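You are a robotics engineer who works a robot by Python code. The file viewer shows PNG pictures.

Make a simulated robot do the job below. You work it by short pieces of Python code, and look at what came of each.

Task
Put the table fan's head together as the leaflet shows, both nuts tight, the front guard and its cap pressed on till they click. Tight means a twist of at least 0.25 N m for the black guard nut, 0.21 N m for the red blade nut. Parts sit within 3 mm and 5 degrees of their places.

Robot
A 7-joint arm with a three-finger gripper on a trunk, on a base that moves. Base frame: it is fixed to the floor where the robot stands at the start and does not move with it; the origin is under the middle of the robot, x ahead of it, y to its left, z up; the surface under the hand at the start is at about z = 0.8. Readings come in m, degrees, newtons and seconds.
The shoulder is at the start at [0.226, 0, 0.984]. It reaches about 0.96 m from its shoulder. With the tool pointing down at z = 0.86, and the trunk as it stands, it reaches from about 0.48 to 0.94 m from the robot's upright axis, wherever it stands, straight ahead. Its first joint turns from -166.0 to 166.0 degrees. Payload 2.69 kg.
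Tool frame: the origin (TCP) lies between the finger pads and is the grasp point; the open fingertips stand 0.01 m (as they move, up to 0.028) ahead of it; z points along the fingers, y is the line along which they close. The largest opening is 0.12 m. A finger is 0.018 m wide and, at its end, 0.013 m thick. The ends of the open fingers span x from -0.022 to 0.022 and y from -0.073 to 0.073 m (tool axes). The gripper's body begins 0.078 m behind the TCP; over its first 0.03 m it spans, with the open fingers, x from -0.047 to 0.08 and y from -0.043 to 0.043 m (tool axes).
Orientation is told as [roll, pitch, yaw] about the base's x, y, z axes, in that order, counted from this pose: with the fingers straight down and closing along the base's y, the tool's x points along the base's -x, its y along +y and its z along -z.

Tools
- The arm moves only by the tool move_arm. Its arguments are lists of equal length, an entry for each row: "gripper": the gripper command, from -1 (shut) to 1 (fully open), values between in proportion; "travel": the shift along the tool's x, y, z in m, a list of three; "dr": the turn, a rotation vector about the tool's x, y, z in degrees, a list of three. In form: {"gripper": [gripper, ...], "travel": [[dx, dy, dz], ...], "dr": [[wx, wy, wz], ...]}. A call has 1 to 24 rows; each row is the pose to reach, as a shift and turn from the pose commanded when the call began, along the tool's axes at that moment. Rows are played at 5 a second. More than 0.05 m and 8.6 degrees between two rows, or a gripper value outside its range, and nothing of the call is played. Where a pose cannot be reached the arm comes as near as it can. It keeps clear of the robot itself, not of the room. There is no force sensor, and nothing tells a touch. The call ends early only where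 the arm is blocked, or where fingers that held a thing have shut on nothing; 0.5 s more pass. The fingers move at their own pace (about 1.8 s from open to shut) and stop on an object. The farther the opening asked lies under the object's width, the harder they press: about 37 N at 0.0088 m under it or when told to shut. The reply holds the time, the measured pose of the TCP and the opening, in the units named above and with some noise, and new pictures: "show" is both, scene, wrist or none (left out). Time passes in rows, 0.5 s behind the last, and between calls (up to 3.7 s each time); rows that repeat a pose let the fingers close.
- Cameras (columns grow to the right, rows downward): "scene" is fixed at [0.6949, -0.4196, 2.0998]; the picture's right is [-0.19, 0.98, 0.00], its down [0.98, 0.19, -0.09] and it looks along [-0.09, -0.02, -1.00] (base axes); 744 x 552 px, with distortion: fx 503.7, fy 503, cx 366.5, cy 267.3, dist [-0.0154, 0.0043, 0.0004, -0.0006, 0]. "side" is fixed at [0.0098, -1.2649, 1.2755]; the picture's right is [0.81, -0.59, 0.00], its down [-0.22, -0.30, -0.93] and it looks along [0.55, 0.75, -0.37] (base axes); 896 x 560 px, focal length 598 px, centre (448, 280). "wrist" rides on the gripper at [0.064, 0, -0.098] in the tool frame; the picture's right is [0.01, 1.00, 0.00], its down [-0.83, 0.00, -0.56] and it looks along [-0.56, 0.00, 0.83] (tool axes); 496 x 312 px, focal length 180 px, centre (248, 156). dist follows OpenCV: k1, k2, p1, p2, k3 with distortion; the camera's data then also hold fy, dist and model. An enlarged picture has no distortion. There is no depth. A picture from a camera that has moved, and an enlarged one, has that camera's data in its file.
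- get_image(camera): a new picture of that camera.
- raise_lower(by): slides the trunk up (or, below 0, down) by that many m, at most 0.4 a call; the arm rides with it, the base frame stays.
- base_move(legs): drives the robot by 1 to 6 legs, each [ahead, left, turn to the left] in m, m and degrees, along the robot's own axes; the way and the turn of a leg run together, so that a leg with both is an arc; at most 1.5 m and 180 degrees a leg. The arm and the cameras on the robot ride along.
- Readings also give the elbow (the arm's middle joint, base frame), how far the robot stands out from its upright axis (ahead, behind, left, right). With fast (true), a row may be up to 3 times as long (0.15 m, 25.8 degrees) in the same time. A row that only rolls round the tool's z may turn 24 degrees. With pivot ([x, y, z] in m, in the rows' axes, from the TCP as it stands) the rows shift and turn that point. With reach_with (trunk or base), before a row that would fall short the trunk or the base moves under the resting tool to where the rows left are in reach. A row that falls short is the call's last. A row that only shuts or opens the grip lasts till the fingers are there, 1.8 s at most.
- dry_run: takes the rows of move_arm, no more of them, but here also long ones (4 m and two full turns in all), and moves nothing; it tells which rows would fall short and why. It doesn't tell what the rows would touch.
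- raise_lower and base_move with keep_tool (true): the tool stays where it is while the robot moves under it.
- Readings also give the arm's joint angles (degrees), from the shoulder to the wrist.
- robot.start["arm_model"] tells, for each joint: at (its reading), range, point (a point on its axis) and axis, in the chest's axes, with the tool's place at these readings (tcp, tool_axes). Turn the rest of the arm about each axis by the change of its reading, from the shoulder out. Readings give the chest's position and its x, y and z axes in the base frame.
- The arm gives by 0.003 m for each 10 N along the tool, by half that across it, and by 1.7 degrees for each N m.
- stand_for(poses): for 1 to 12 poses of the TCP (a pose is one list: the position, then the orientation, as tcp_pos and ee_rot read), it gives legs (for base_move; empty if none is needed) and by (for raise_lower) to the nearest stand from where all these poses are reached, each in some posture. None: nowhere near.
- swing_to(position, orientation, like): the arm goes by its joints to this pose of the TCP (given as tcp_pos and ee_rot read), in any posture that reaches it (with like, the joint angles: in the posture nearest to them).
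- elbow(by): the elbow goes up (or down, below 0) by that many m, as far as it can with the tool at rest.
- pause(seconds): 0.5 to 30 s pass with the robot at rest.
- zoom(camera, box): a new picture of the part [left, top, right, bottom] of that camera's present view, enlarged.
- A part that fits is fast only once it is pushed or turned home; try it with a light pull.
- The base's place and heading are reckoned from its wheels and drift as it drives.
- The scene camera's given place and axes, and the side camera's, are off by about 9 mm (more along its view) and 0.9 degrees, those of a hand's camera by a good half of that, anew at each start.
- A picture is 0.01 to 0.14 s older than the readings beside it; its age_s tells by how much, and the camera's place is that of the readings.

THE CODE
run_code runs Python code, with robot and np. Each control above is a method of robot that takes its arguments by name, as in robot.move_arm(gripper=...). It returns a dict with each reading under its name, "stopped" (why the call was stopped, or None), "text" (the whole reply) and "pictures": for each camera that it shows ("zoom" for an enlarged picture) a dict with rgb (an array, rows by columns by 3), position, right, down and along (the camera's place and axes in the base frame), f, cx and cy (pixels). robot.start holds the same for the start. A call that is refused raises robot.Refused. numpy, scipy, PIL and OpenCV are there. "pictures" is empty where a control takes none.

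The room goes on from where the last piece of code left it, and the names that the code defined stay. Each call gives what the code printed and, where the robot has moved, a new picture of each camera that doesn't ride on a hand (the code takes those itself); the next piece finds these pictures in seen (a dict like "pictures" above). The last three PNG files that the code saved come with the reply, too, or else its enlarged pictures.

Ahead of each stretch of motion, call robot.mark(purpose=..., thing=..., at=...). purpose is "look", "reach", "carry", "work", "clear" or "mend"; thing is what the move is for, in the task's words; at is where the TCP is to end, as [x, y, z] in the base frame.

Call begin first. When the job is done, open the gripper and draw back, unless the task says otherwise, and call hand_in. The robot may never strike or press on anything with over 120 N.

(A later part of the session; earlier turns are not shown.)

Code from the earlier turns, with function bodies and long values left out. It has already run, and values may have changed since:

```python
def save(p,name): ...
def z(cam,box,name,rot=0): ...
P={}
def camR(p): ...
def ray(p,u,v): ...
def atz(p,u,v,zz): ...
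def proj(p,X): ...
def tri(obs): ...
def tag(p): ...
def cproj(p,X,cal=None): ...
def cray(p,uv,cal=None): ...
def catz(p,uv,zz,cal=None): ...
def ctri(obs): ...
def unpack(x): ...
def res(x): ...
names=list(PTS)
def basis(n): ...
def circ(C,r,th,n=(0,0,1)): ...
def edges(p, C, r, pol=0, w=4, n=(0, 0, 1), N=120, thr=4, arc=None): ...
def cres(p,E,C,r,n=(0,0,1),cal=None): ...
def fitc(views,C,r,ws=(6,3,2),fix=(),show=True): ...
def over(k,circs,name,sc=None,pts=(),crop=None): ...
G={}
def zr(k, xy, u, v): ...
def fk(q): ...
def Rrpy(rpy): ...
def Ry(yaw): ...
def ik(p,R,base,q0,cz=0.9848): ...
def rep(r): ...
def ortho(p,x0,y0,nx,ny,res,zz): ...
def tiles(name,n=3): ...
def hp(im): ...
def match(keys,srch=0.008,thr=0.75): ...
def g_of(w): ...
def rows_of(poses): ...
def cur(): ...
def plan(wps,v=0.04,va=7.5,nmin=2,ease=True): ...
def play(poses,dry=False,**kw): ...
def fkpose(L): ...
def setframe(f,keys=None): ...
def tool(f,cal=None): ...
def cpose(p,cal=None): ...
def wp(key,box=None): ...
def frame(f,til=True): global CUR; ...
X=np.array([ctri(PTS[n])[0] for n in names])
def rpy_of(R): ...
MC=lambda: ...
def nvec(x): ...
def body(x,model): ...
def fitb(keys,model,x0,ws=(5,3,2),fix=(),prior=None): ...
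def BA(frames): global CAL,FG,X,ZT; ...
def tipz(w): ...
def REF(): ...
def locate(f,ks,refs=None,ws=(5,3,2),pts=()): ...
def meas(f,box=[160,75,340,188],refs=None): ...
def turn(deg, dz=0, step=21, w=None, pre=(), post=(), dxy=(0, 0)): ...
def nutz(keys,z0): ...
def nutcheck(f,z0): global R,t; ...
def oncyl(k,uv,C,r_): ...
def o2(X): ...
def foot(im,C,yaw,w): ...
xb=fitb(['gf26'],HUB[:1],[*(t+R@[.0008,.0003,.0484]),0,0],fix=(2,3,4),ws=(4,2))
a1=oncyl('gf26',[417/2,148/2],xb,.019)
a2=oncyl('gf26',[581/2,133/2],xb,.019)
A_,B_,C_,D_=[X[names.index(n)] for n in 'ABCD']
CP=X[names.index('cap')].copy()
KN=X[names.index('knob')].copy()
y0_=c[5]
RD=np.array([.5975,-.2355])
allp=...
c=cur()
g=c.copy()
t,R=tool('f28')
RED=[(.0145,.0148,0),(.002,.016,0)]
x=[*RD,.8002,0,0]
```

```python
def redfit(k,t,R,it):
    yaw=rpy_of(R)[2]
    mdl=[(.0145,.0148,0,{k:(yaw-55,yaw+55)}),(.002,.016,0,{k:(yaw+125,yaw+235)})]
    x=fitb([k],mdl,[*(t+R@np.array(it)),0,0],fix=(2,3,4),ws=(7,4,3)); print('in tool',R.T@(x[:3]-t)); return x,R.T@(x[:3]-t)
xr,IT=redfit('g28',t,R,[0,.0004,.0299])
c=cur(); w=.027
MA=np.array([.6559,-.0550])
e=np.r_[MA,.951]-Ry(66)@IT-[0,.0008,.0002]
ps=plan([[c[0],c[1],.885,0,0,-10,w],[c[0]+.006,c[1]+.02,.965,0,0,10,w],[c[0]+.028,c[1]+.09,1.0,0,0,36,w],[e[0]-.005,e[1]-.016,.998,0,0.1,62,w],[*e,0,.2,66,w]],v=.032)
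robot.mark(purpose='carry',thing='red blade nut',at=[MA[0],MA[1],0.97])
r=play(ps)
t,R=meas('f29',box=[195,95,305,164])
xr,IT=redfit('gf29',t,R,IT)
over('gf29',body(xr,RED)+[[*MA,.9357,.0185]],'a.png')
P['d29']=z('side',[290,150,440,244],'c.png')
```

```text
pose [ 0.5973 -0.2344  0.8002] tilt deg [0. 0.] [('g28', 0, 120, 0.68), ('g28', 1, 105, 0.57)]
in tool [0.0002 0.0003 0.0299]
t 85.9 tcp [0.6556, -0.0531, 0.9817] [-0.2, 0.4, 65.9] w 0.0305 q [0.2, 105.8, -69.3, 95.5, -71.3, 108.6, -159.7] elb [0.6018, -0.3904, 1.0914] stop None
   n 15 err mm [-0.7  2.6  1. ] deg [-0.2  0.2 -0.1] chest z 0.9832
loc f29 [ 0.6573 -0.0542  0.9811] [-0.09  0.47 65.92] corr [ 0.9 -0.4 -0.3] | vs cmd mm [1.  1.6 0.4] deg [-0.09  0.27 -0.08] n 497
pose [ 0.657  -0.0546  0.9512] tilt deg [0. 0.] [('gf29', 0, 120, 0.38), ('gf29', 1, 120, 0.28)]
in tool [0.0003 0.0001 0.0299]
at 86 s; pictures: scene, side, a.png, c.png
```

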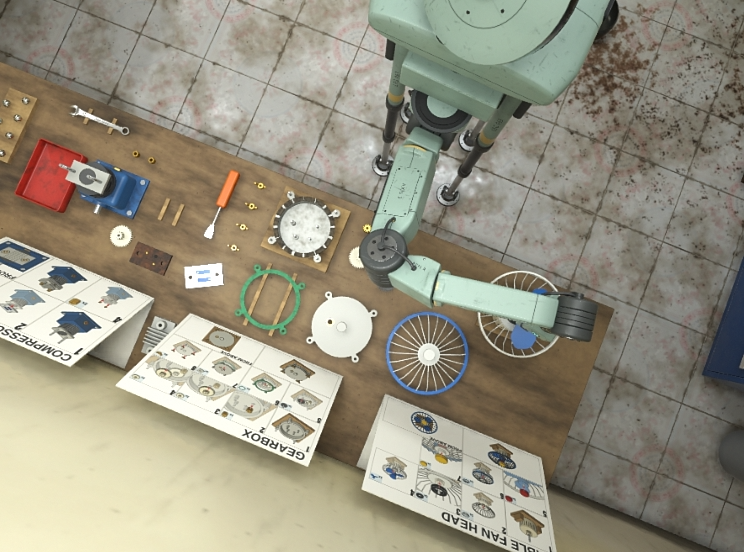

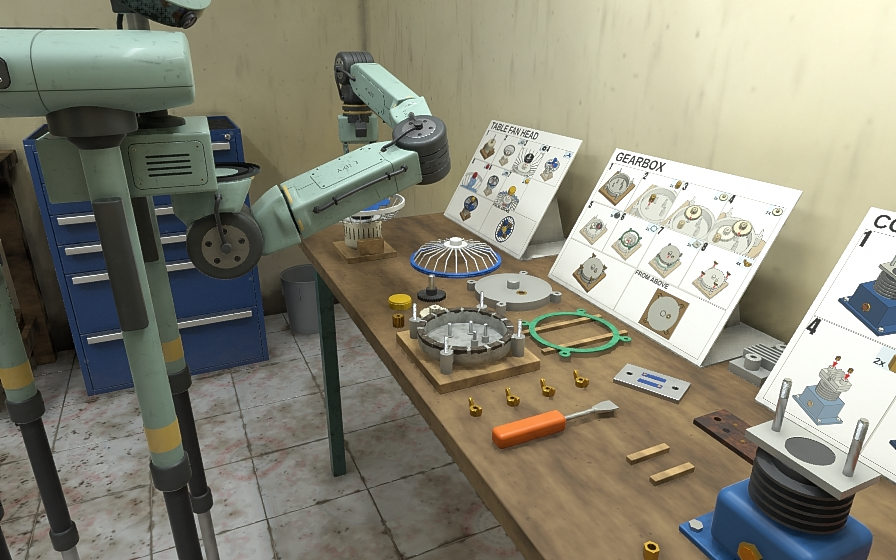

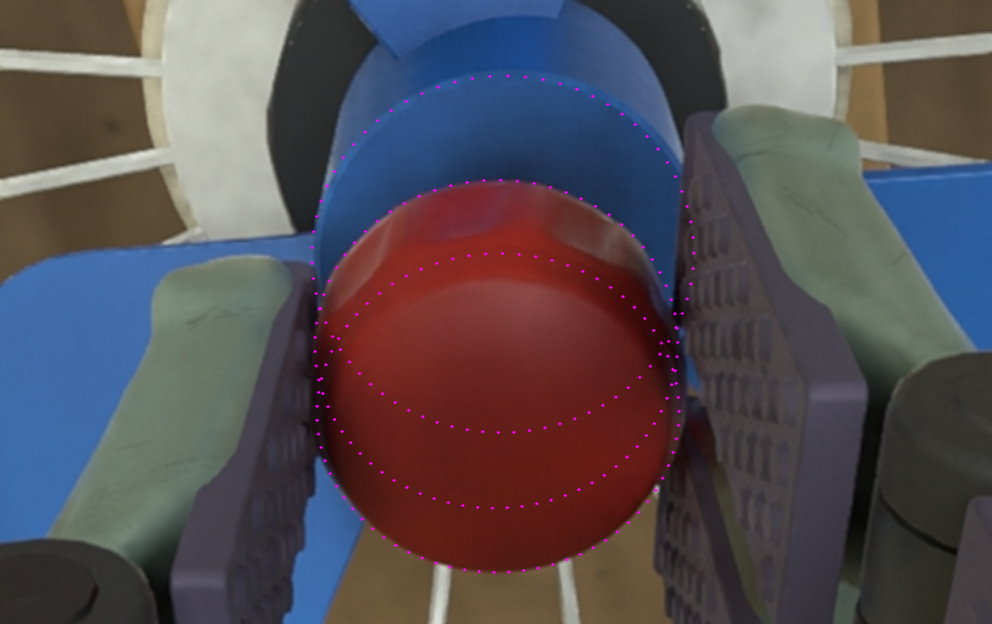

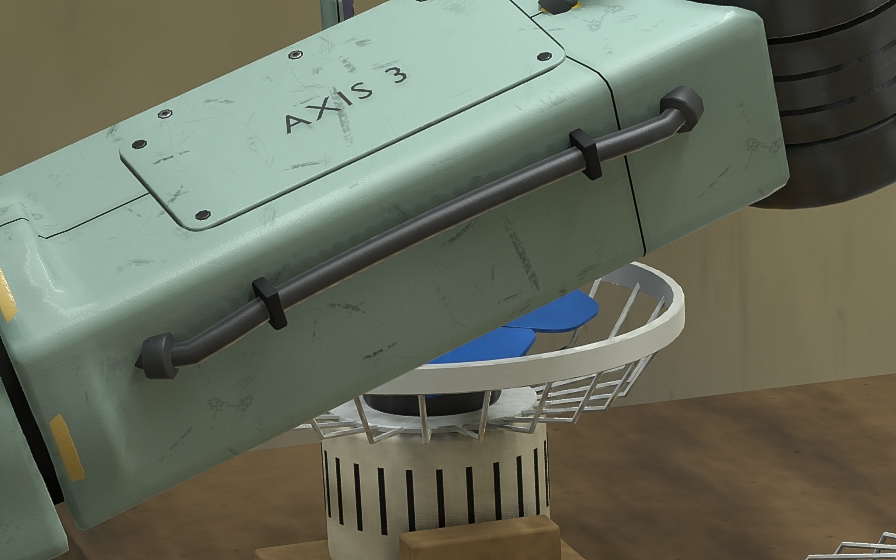

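```python
c=cur(); d=np.r_[MA-xr[:2],-.0035,0,0,0,0]
r=play([c+d*.7,c+d])
t,R=meas('f30',box=[195,95,305,164])
xr,IT=redfit('gf30',t,R,IT)
over('gf30',body(xr,RED)+[[*MA,.9357,.0185]],'a.png')
```

```text
t 86.9 tcp [0.6558, -0.0553, 0.9779] [-0.2, 0.4, 65.9] w 0.0305 q [0.6, 105.5, -69.4, 96.3, -71.4, 108.3, -159.4] elb [0.6006, -0.3904, 1.0921] stop None
   n 2 err mm [0.6 0.8 0.7] deg [-0.2  0.2 -0.1] chest z 0.9832
loc f30 [ 0.6553 -0.055   0.9779] [-0.07  0.41 65.93] corr [ 0.   0.5 -0.1] | vs cmd mm [0.1 1.1 0.7] deg [-0.07  0.21 -0.07] n 510
pose [ 0.655  -0.0554  0.948 ] tilt deg [0. 0.] [('gf30', 0, 120, 0.37), ('gf30', 1, 120, 0.28)]
in tool [0.0003 0.0001 0.0299]
at 87 s; pictures: scene, side, a.png
```

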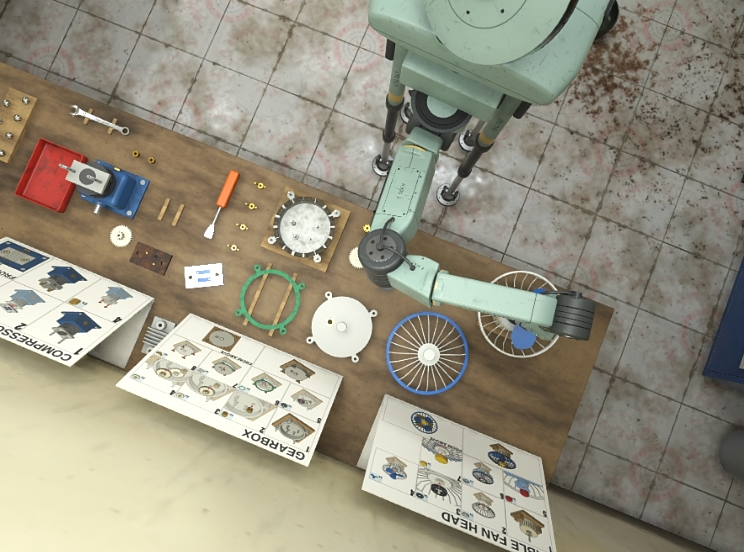

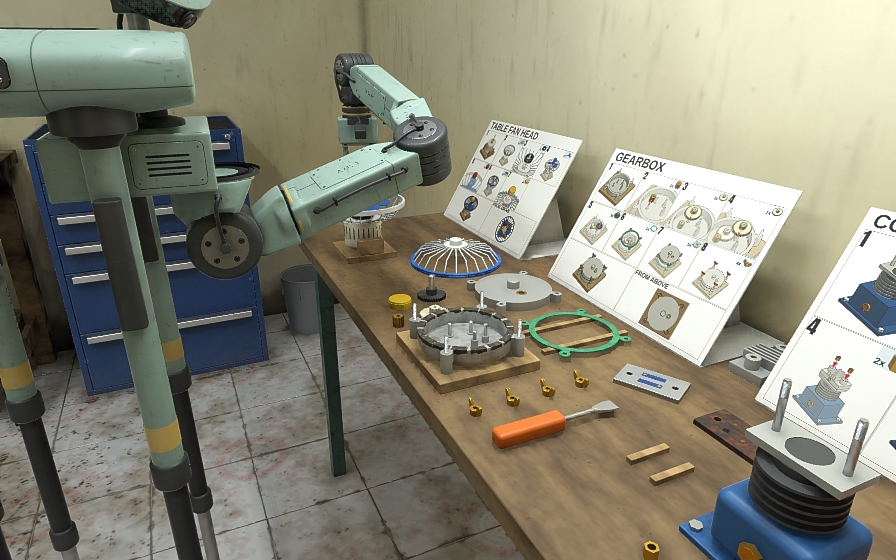

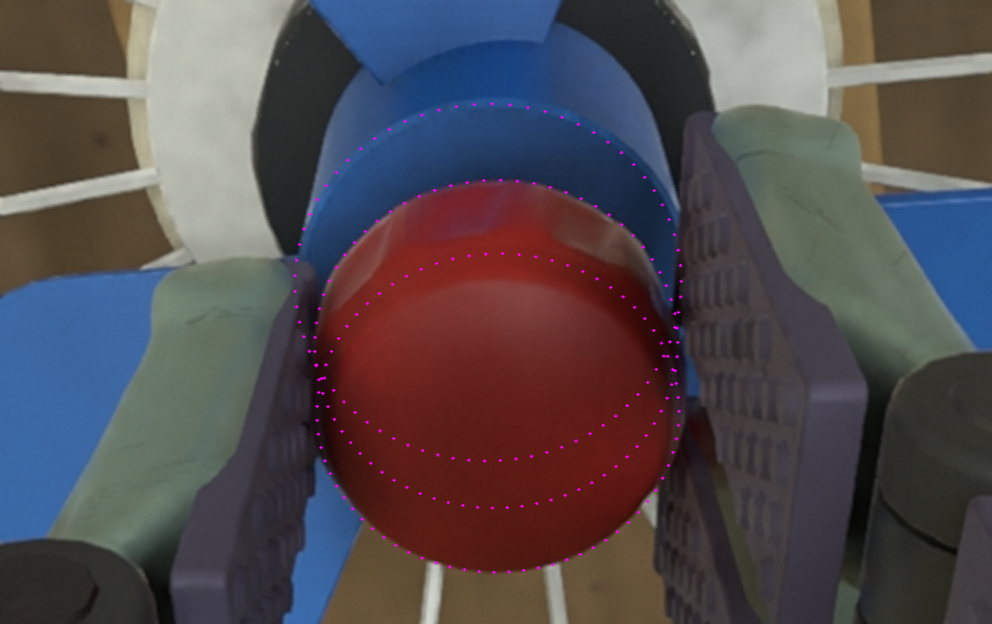

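```python
c=cur(); d=np.array([.0008,.0004,0,0,-.2,0,0])
r=play([c+d+[0,0,-zz,0,0,0,0] for zz in(.001,.0025,.005,.0075,.0095)])
t,R=meas('f31',box=[195,95,305,164])
xr,IT=redfit('gf31',t,R,IT)
over('gf31',body(xr,RED)+[[*MA,.9357,.0185]],'a.png')
```

```text
t 88.2 tcp [0.656, -0.0538, 0.9702] [0.1, -0.1, 65.9] w 0.0305 q [0.9, 104.7, -69.7, 97.1, -72.0, 107.4, -159.3] elb [0.6004, -0.3919, 1.0865] stop None
   n 5 err mm [-0.   1.9  2.5] deg [ 0.1 -0.1 -0.1] chest z 0.9834
loc f31 [ 0.6562 -0.0546  0.9707] [ 0.14 -0.05 65.93] corr [ 0.3 -0.3 -0.2] | vs cmd mm [0.1 1.1 3. ] deg [ 0.14 -0.05 -0.07] n 510
pose [ 0.6559 -0.0549  0.9408] tilt deg [0. 0.] [('gf31', 0, 120, 0.39), ('gf31', 1, 120, 0.32)]
in tool [0.0004 0.0001 0.0299]
at 88 s; pictures: scene, side, a.png
```

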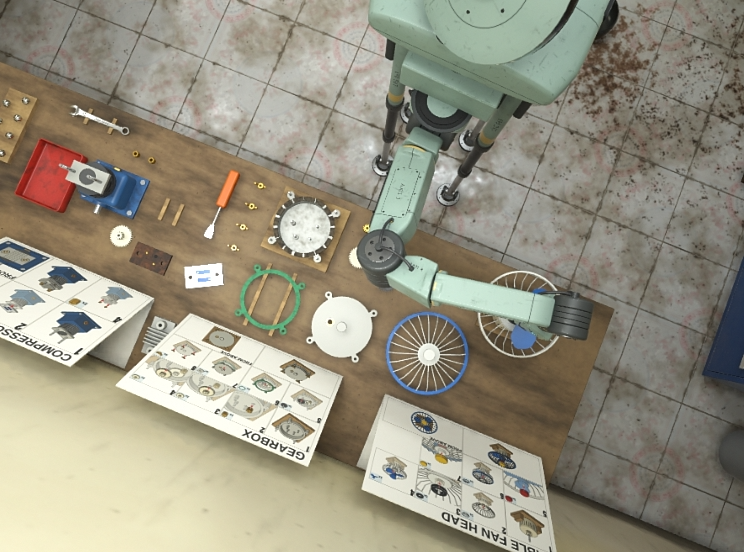

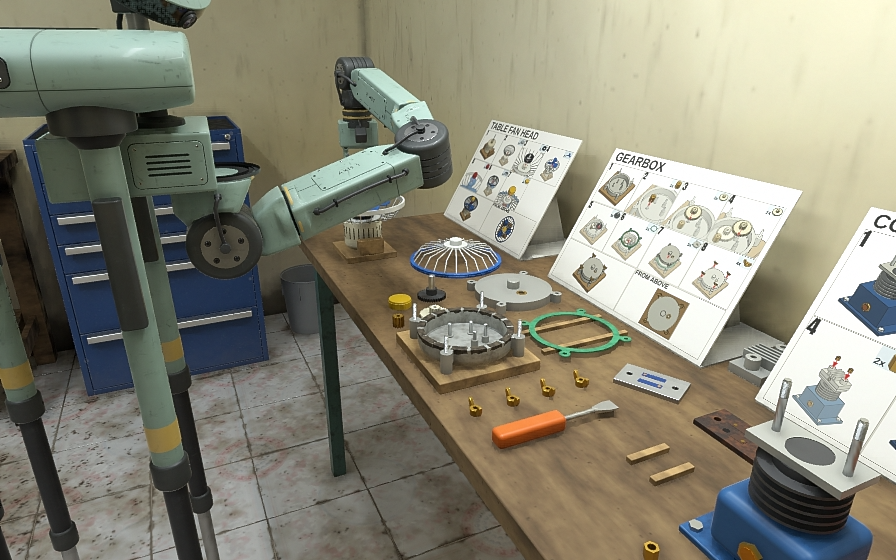

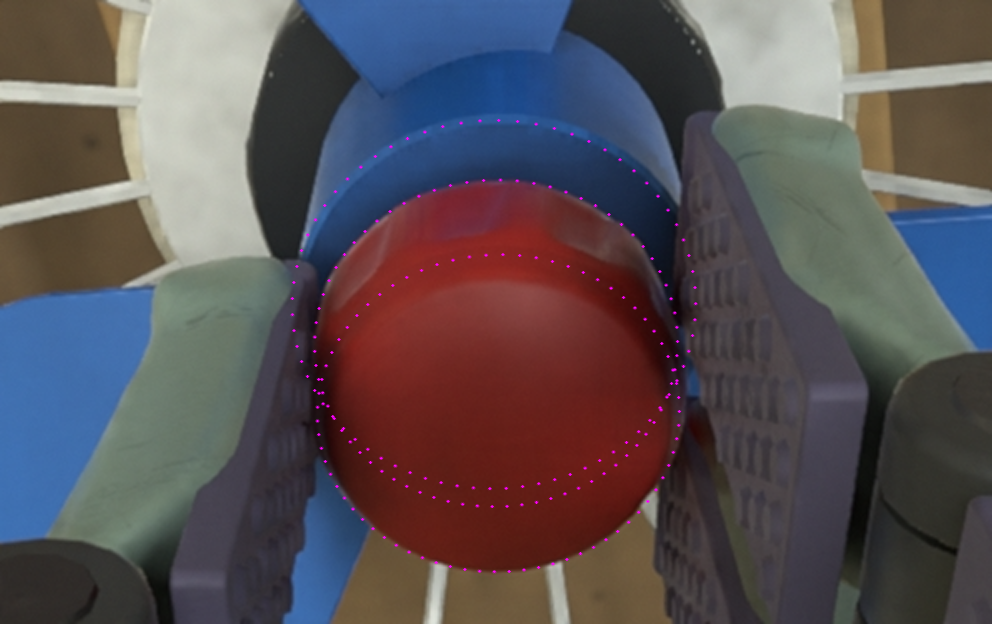

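```python
def redcheck(f):
    global t,R,xr,IT
    t,R=meas(f,box=[195,95,305,164])
    yaw=rpy_of(R)[2];k='g'+f
    mdl=[(.0145,.0148,0,{k:(yaw-55,yaw+55)}),(.002,.016,0,{k:(yaw+125,yaw+235)})]
    xr=fitb([k],mdl,[*MA,t[2]-.0299,0,0],fix=(0,1,3,4),ws=(8,5,3)); print('in tool',R.T@(xr[:3]-t))
    over(k,[],'a.png')
    k='d'+f; P[k]=robot.zoom(camera='side',box=[290,150,440,244])['pictures']['zoom']; over(k,[],'b.png',sc=3,crop=(270,170,600,430))
robot.mark(purpose='work',thing='red blade nut',at=[MA[0],MA[1],0.966])
r=turn(326,.0008,step=22)
redcheck('f32')
```

```text
t 91.9 tcp [0.6555, -0.0542, 0.9693] [-0.1, -0.2, 99.9] w 0.0305 q [4.7, 117.6, -80.4, 97.3, -61.3, 94.9, 161.3] elb [0.5707, -0.4044, 1.1555] stop None
   n 16 err mm [-0.5  1.5  2.4] deg [-0.1 -0.2 -0.1] ["joints allow a turn about the tool's z of: [10.0, -340.0]"]
loc f32 [ 0.6559 -0.0546  0.9695] [-0.04 -0.12 99.97] corr [ 0.3 -0.2  0.2] | vs cmd mm [-0.1  1.2  2.6] deg [-0.04 -0.12 -0.03] n 507
pose [ 0.6559 -0.055   0.9398] tilt deg [0. 0.] [('gf32', 0, 120, 0.39), ('gf32', 1, 120, 0.71)]
in tool [0.0005 0.0001 0.0297]
at 92 s; pictures: scene, side, a.png, b.png
```

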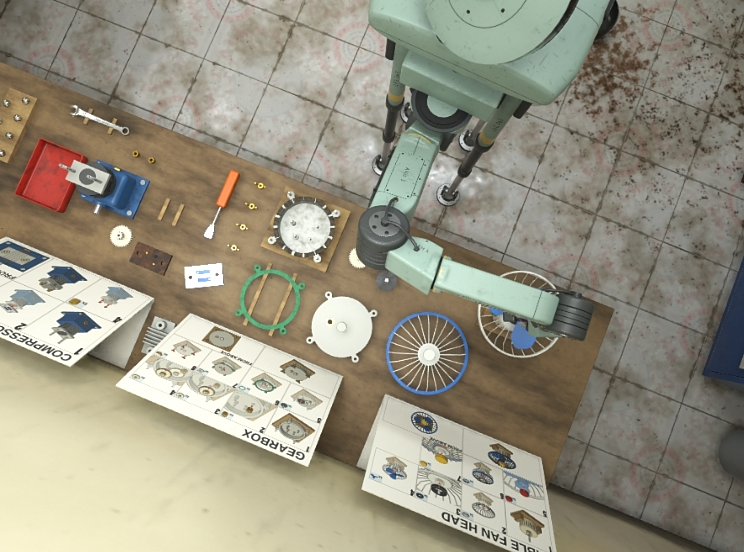

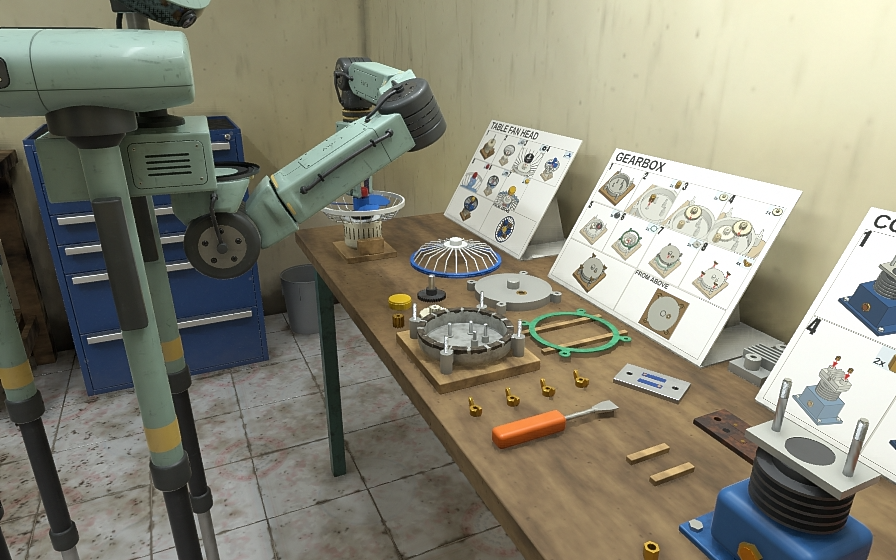

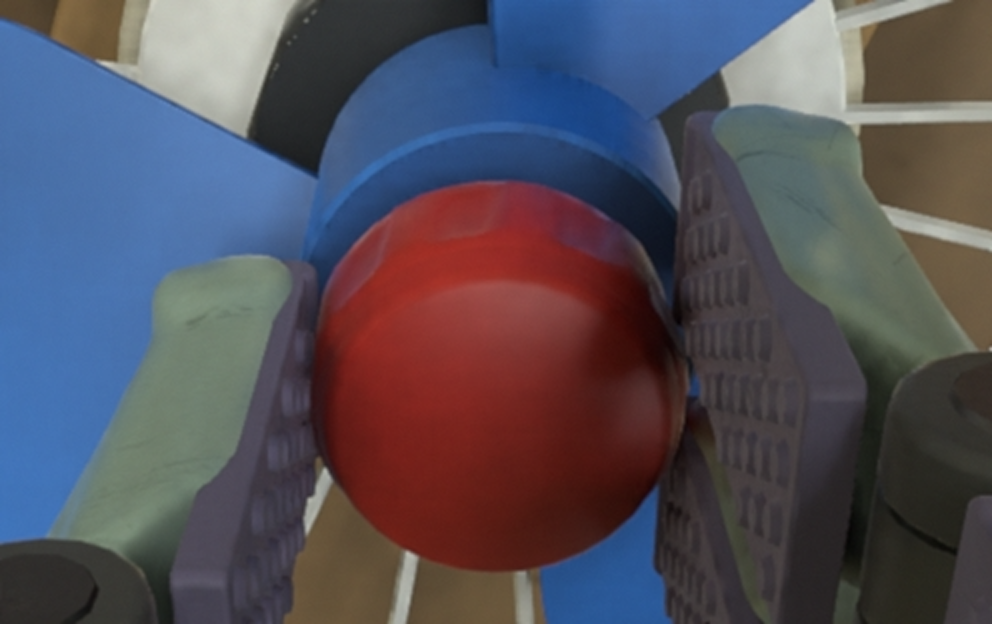

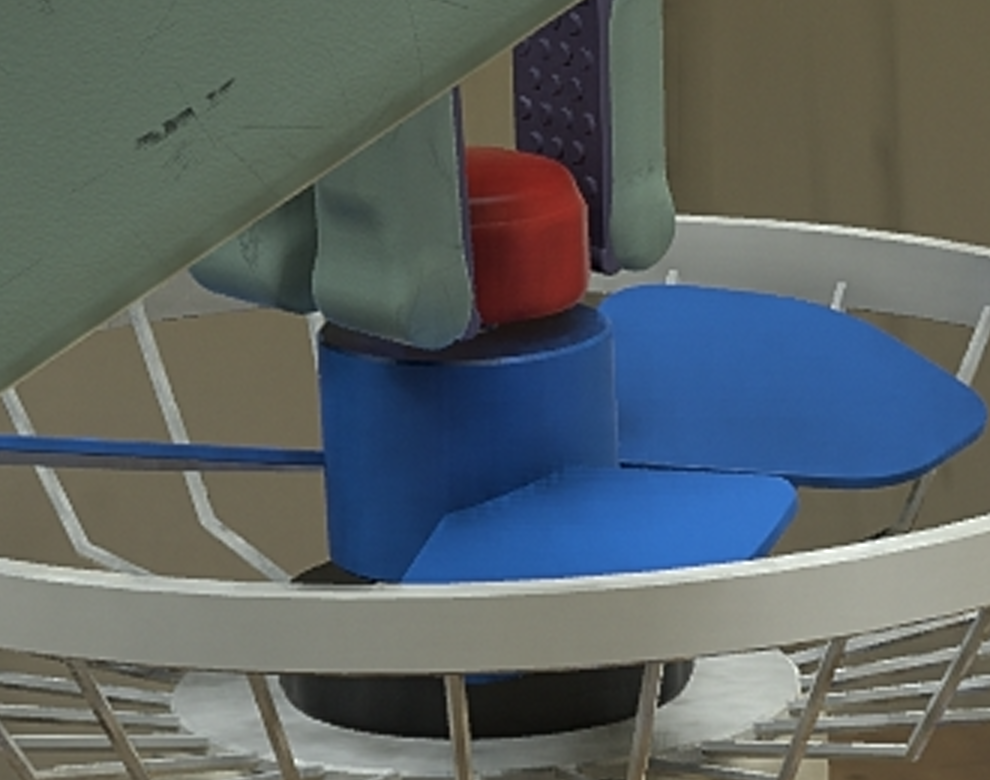

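```python
r=turn(-330,-.0021,step=23.5,w=.042,pre=[.042])
r=turn(333,.00115,step=22,w=.027,pre=[.027])
redcheck('f33')
```

```text
t 95.9 tcp [0.6558, -0.0547, 0.9695] [0.0, -0.3, 70.2] w 0.0425 q [1.4, 105.2, -70.2, 97.4, -71.7, 106.5, -163.8] elb [0.5999, -0.3937, 1.0888] stop None
   n 17 err mm [-0.2  1.   0.5] deg [ 0.  -0.3  0.2] ["joints allow a turn about the tool's z of: [340.0, -10.0]"]
t 100.5 tcp [0.6549, -0.0543, 0.9684] [0.0, -0.1, 96.9] w 0.0305 q [4.4, 116.3, -79.4, 97.3, -62.4, 96.2, 165.0] elb [0.576, -0.4025, 1.149] stop None
   n 18 err mm [-1.1  1.4  0.5] deg [ 0.  -0.1 -0.1] ["joints allow a turn about the tool's z of: [10.0, -340.0]"]
loc f33 [ 0.6559 -0.0548  0.9686] [ 0.04  0.01 96.92] corr [ 0.7 -0.1 -0.3] | vs cmd mm [-0.1  1.   0.8] deg [ 0.04  0.01 -0.08] n 504
pose [ 0.6559 -0.055   0.9386] tilt deg [0. 0.] [('gf33', 0, 120, 0.28), ('gf33', 1, 120, 0.85)]
in tool [0.0002 0.     0.03  ]
at 100 s; pictures: scene, side, a.png, b.png
```

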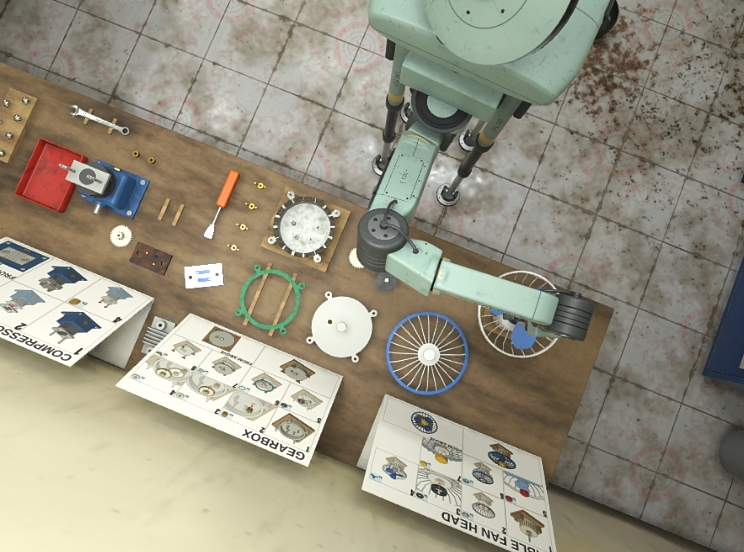

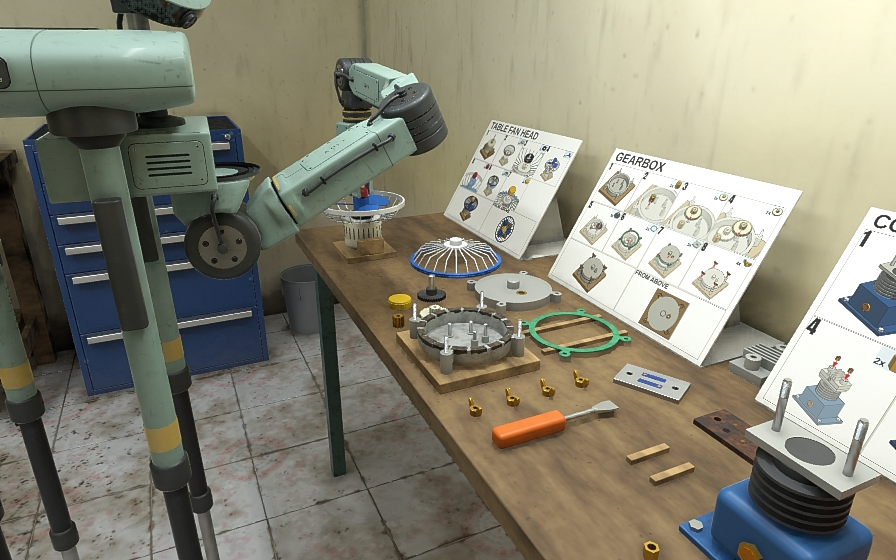

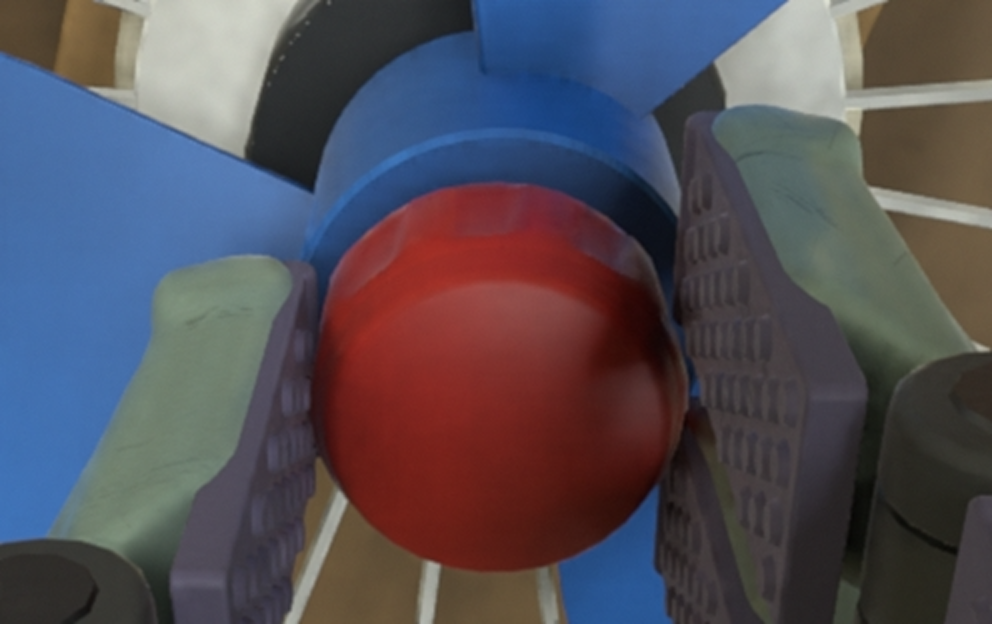

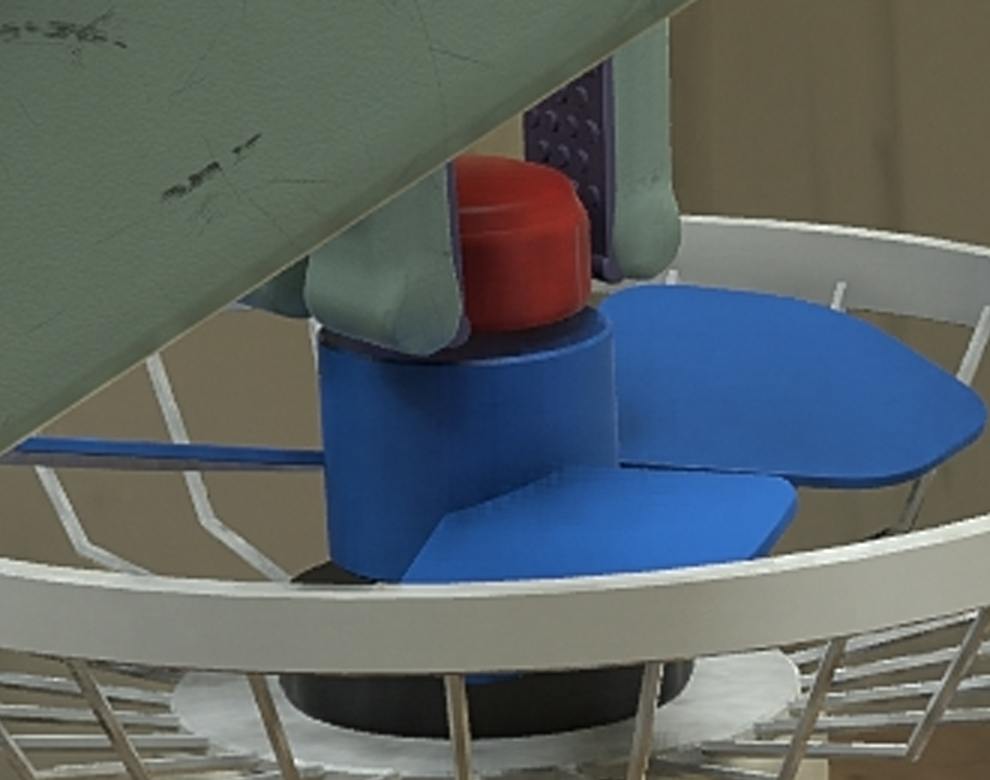

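```python
r=turn(-333,0,step=23.8,w=.042,pre=[.042])
r=turn(333,.00115,step=22.3,w=.027,pre=[.027])
redcheck('f34')
```

```text
t 104.5 tcp [0.6549, -0.0543, 0.9684] [0.2, 0.0, 70.3] w 0.0422 q [1.2, 105.4, -70.6, 97.2, -71.4, 106.6, -163.8] elb [0.6012, -0.3951, 1.0906] stop None
   n 16 err mm [-1.1  1.4  0.5] deg [0.2 0.  0.3] ["joints allow a turn about the tool's z of: [340.0, -10.0]"]
t 108.9 tcp [0.6555, -0.0547, 0.9676] [0.0, 0.1, 97.0] w 0.0307 q [4.3, 116.1, -79.5, 97.5, -62.6, 96.1, 165.1] elb [0.5759, -0.4028, 1.1484] stop None
   n 17 err mm [-0.5  1.   0.9] deg [0.  0.1 0. ] ["joints allow a turn about the tool's z of: [10.0, -340.0]"]
loc f34 [ 0.6559 -0.0547  0.9676] [ 0.02  0.16 97.  ] corr [ 1.1 -0.1 -0.2] | vs cmd mm [-0.1  1.   0.9] deg [ 0.02  0.16 -0.  ] n 503
pose [ 0.6559 -0.055   0.9375] tilt deg [0. 0.] [('gf34', 0, 120, 0.3), ('gf34', 1, 120, 0.94)]
in tool [0.0002 0.     0.0301]
at 109 s; pictures: scene, side, a.png, b.png
```

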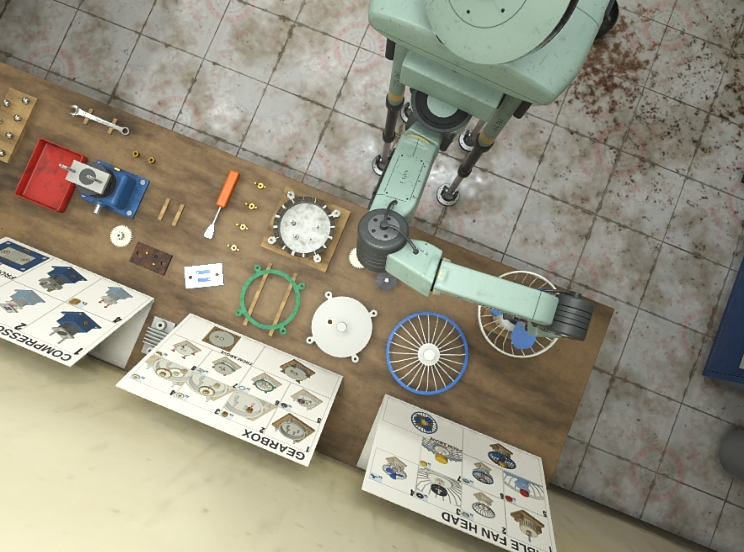

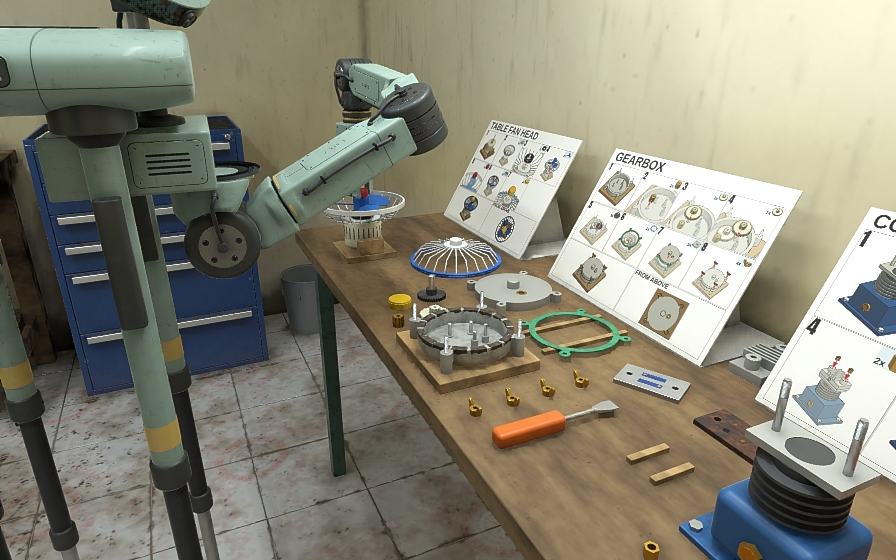

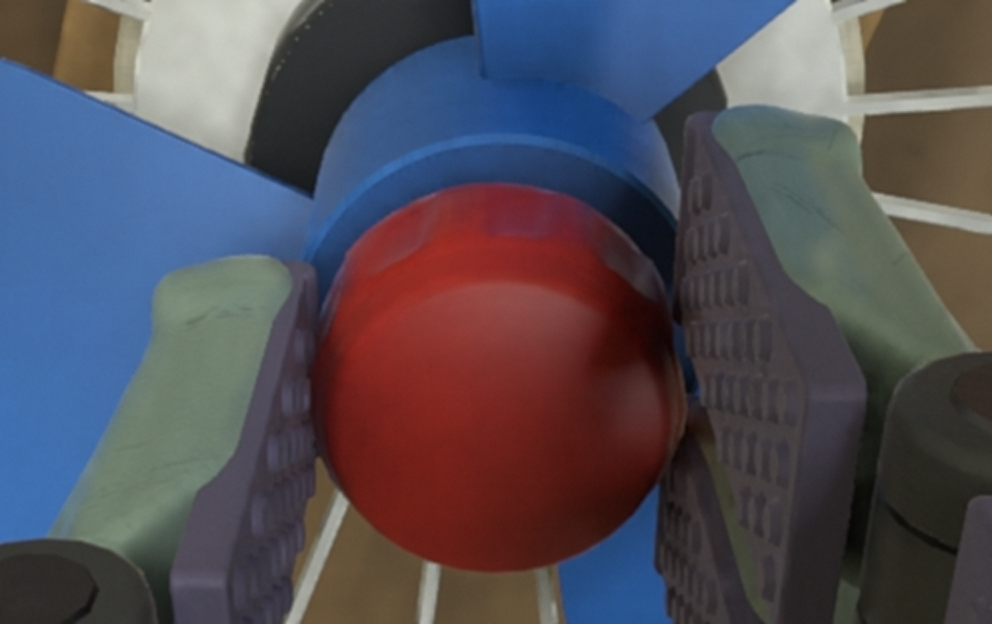

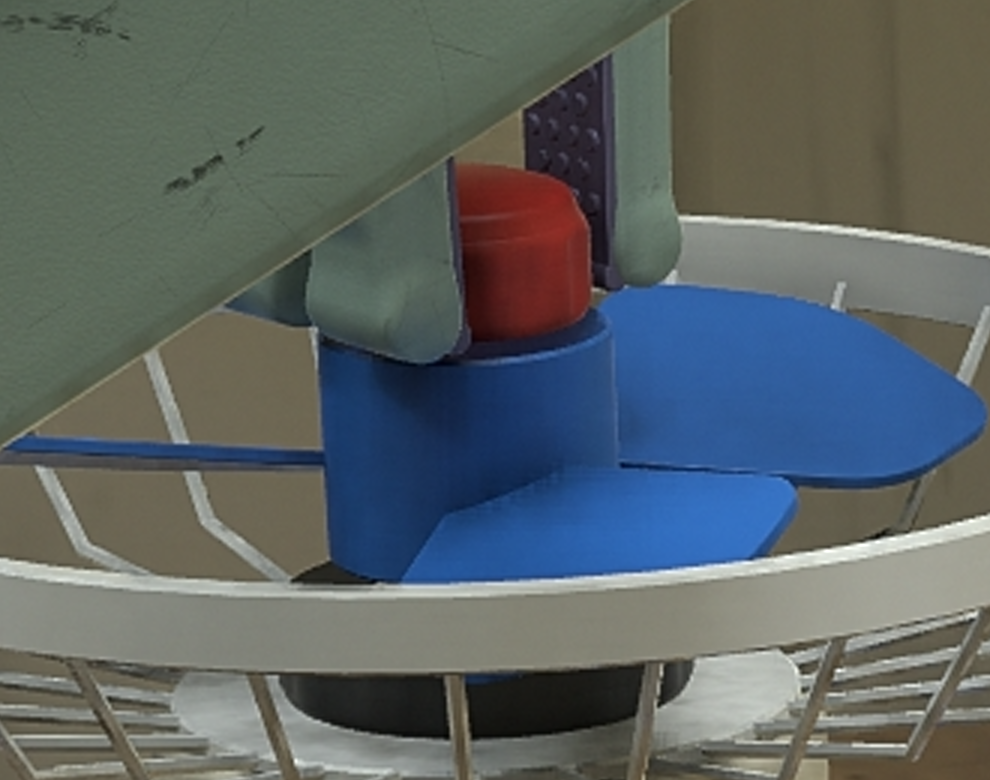

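```python
r=turn(-333,0,step=23.8,w=.042,pre=[.042])
r=turn(333,.00115,step=22.3,w=.027,pre=[.027])
redcheck('f35')
```

```text
t 112.7 tcp [0.656, -0.0548, 0.9673] [0.2, -0.1, 70.4] w 0.0425 q [1.0, 104.3, -69.9, 97.3, -72.2, 107.3, -163.7] elb [0.6037, -0.3928, 1.0842] stop None
   n 16 err mm [-0.   0.9  0.6] deg [ 0.2 -0.1  0.4] ["joints allow a turn about the tool's z of: [340.0, -10.0]"]
t 117.0 tcp [0.6561, -0.0548, 0.9663] [0.1, -0.3, 97.0] w 0.0308 q [4.7, 117.4, -80.7, 97.6, -61.4, 94.6, 164.5] elb [0.5721, -0.4039, 1.1536] stop None
   n 17 err mm [0.1 0.9 0.7] deg [ 0.1 -0.3  0. ] ["joints allow a turn about the tool's z of: [10.0, -340.0]"]
loc f35 [ 0.6562 -0.0547  0.9663] [ 0.1  -0.12 96.93] corr [ 0.1  0.4 -0.2] | vs cmd mm [0.1 1.  0.8] deg [ 0.1  -0.12 -0.07] n 503
pose [ 0.6559 -0.055   0.9363] tilt deg [0. 0.] [('gf35', 0, 120, 0.37), ('gf35', 1, 120, 0.96)]
in tool [0.0003 0.0002 0.0301]
at 117 s; pictures: scene, side, a.png, b.png
```

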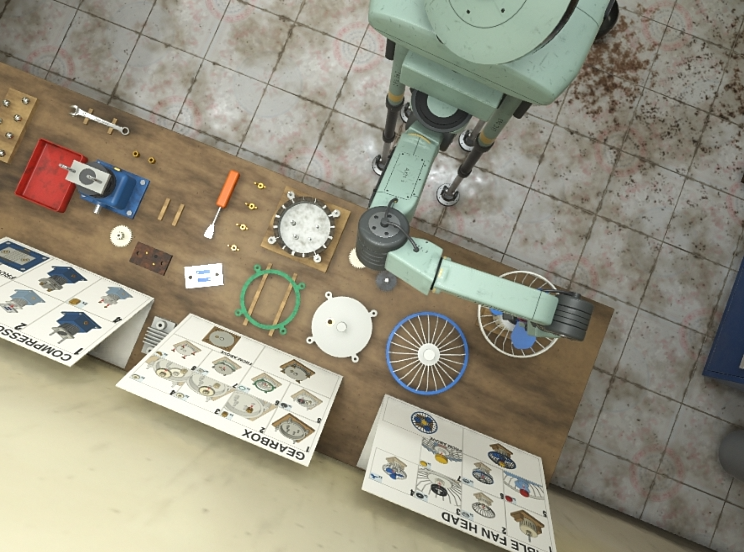

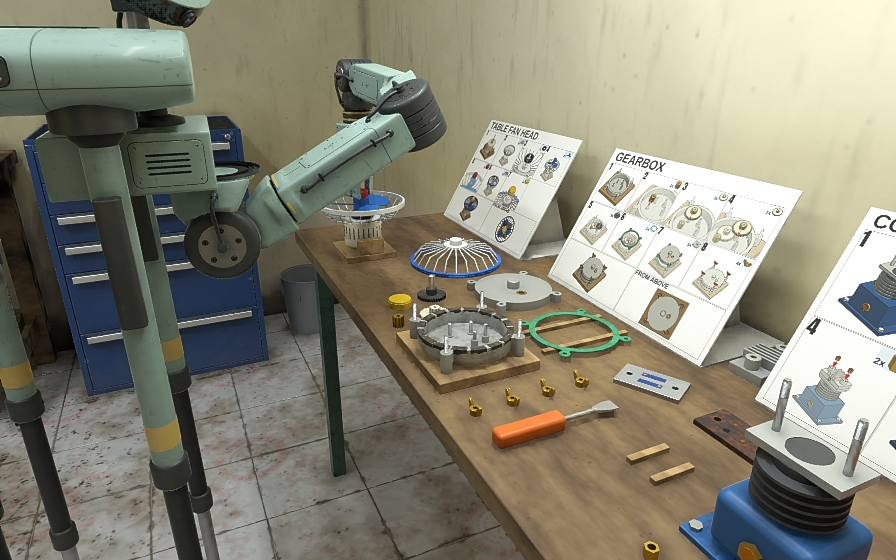

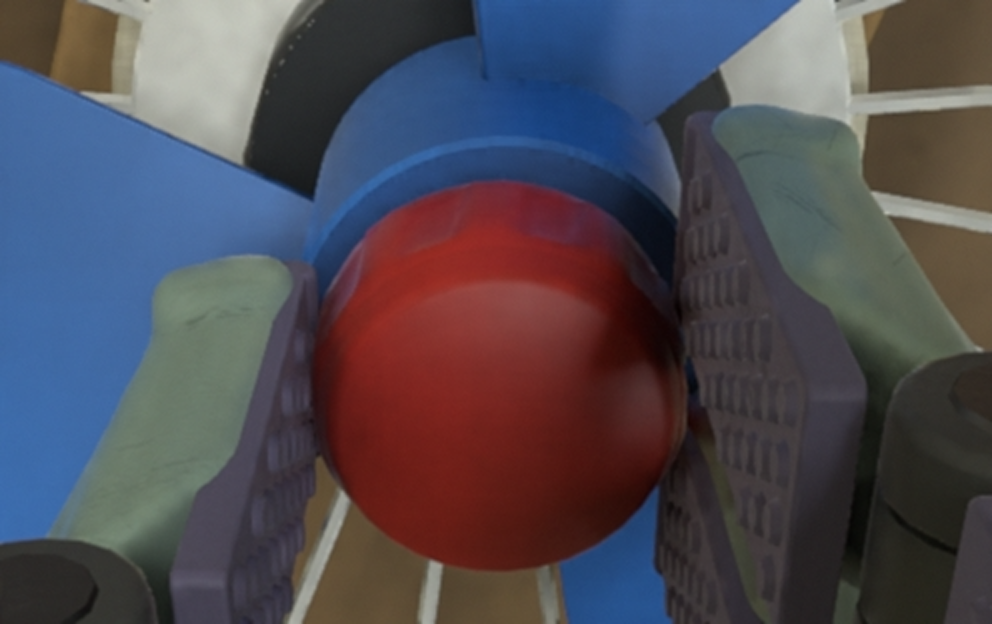

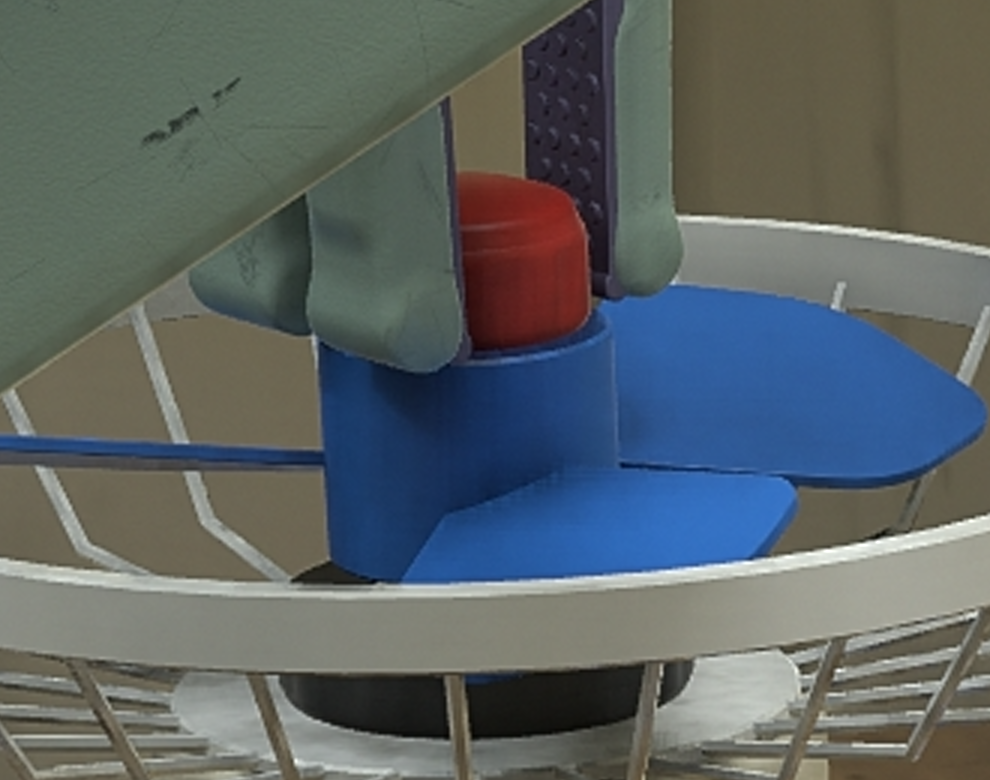

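```python
r=turn(-310,0,step=23.8,w=.042,pre=[.042])
r=turn(115,.0004,step=16,w=.021,pre=[.021])
redcheck('f36')
```

```text
t 120.8 tcp [0.6563, -0.0548, 0.9668] [0.2, -0.1, 47.3] w 0.0426 q [2.1, 107.3, -72.4, 97.6, -69.9, 104.1, -141.6] elb [0.5966, -0.3986, 1.1003] stop None
   n 16 err mm [0.3 0.9 1.2] deg [ 0.2 -0.1  0.3] ["joints allow a turn about the tool's z of: [320.0, -30.0]"]
t 123.8 tcp [0.6548, -0.0555, 0.9667] [0.1, -0.4, -67.8] w 0.0305 q [4.0, 114.5, -78.2, 97.7, -64.1, 97.5, -29.4] elb [0.5796, -0.4036, 1.1397] stop None
   n 10 err mm [-1.2  0.2  1.5] deg [ 0.1 -0.4  0.2] ["joints allow a turn about the tool's z of: [200.0, -140.0]"]
loc f36 [ 0.6555 -0.0556  0.9666] [  0.1   -0.17 -67.69] corr [ 0.3 -0.1 -0.1] | vs cmd mm [-0.5  0.2  1.4] deg [ 0.1  -0.17  0.31] n 499
pose [ 0.6559 -0.055   0.9354] tilt deg [0. 0.] [('gf36', 0, 120, 0.31), ('gf36', 1, 120, 0.48)]
in tool [0.0005 0.0005 0.0311]
at 124 s; pictures: scene, side, a.png, b.png
```

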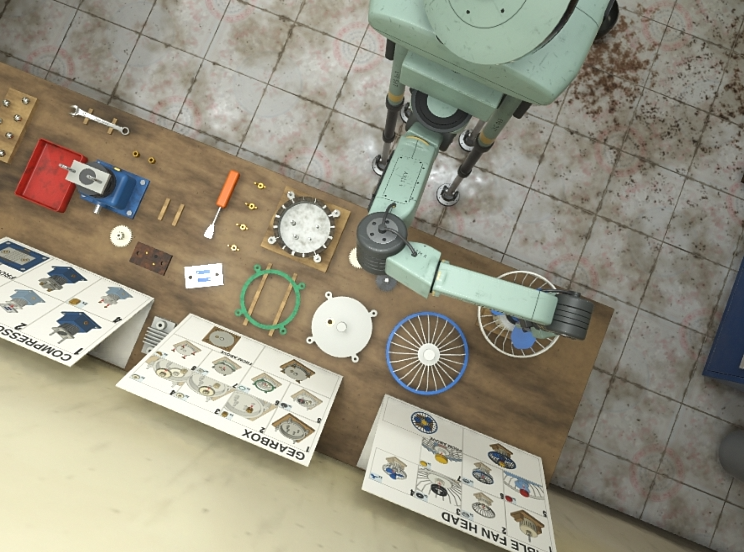

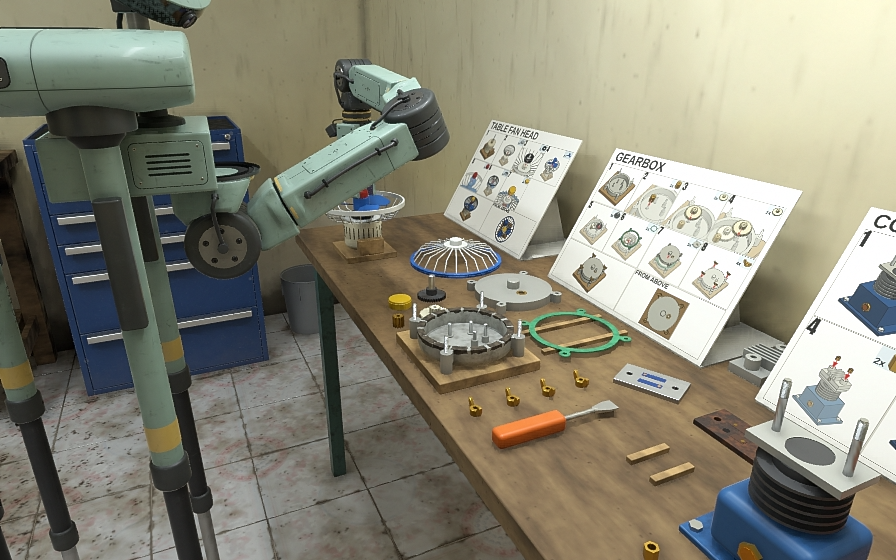

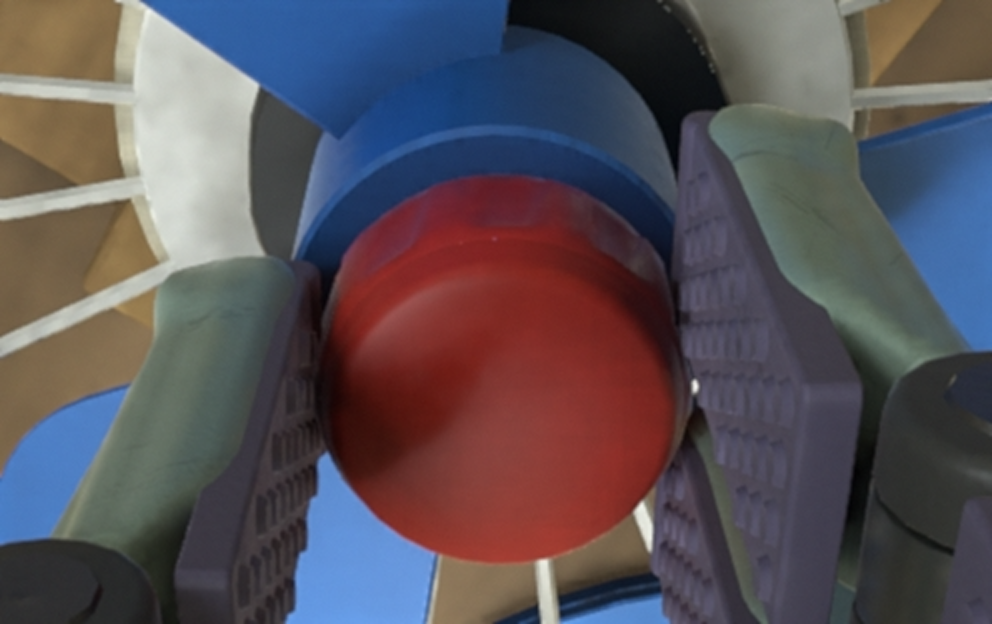

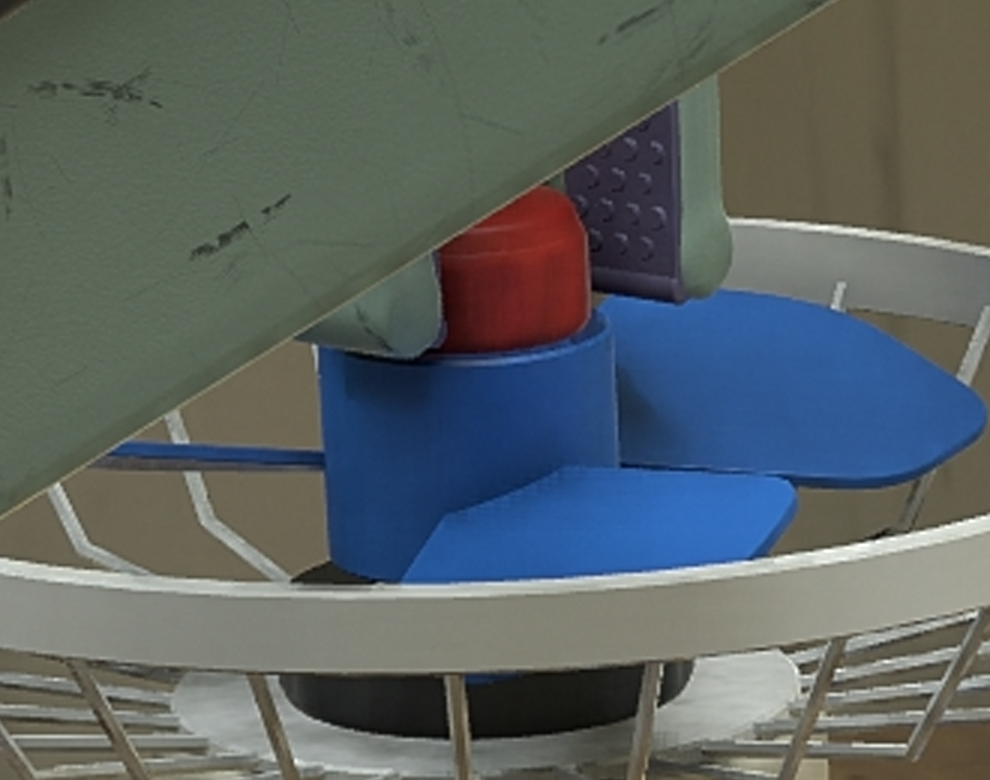

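```python
r=turn(25,0,step=7)
redcheck('f37')
```

```text
t 125.2 tcp [0.6555, -0.0548, 0.9667] [-0.1, 0.2, -92.6] w 0.0305 q [4.0, 114.2, -78.0, 97.5, -64.1, 97.5, -4.6] elb [0.579, -0.4029, 1.1404] stop None
   n 5 err mm [-0.5  0.9  1.5] deg [-0.1  0.2  0.4] ["joints allow a turn about the tool's z of: [180.0, -170.0]"]
loc f37 [ 0.6557 -0.0543  0.9665] [ -0.09   0.26 -92.51] corr [ 0.1 -0.1 -0. ] | vs cmd mm [-0.3  1.5  1.3] deg [-0.09  0.26  0.49] n 496
pose [ 0.6559 -0.055   0.9356] tilt deg [0. 0.] [('gf37', 0, 120, 0.28), ('gf37', 1, 120, 0.4)]
in tool [-0.0009  0.0002  0.0309]
at 125 s; pictures: scene, side, a.png, b.png
```

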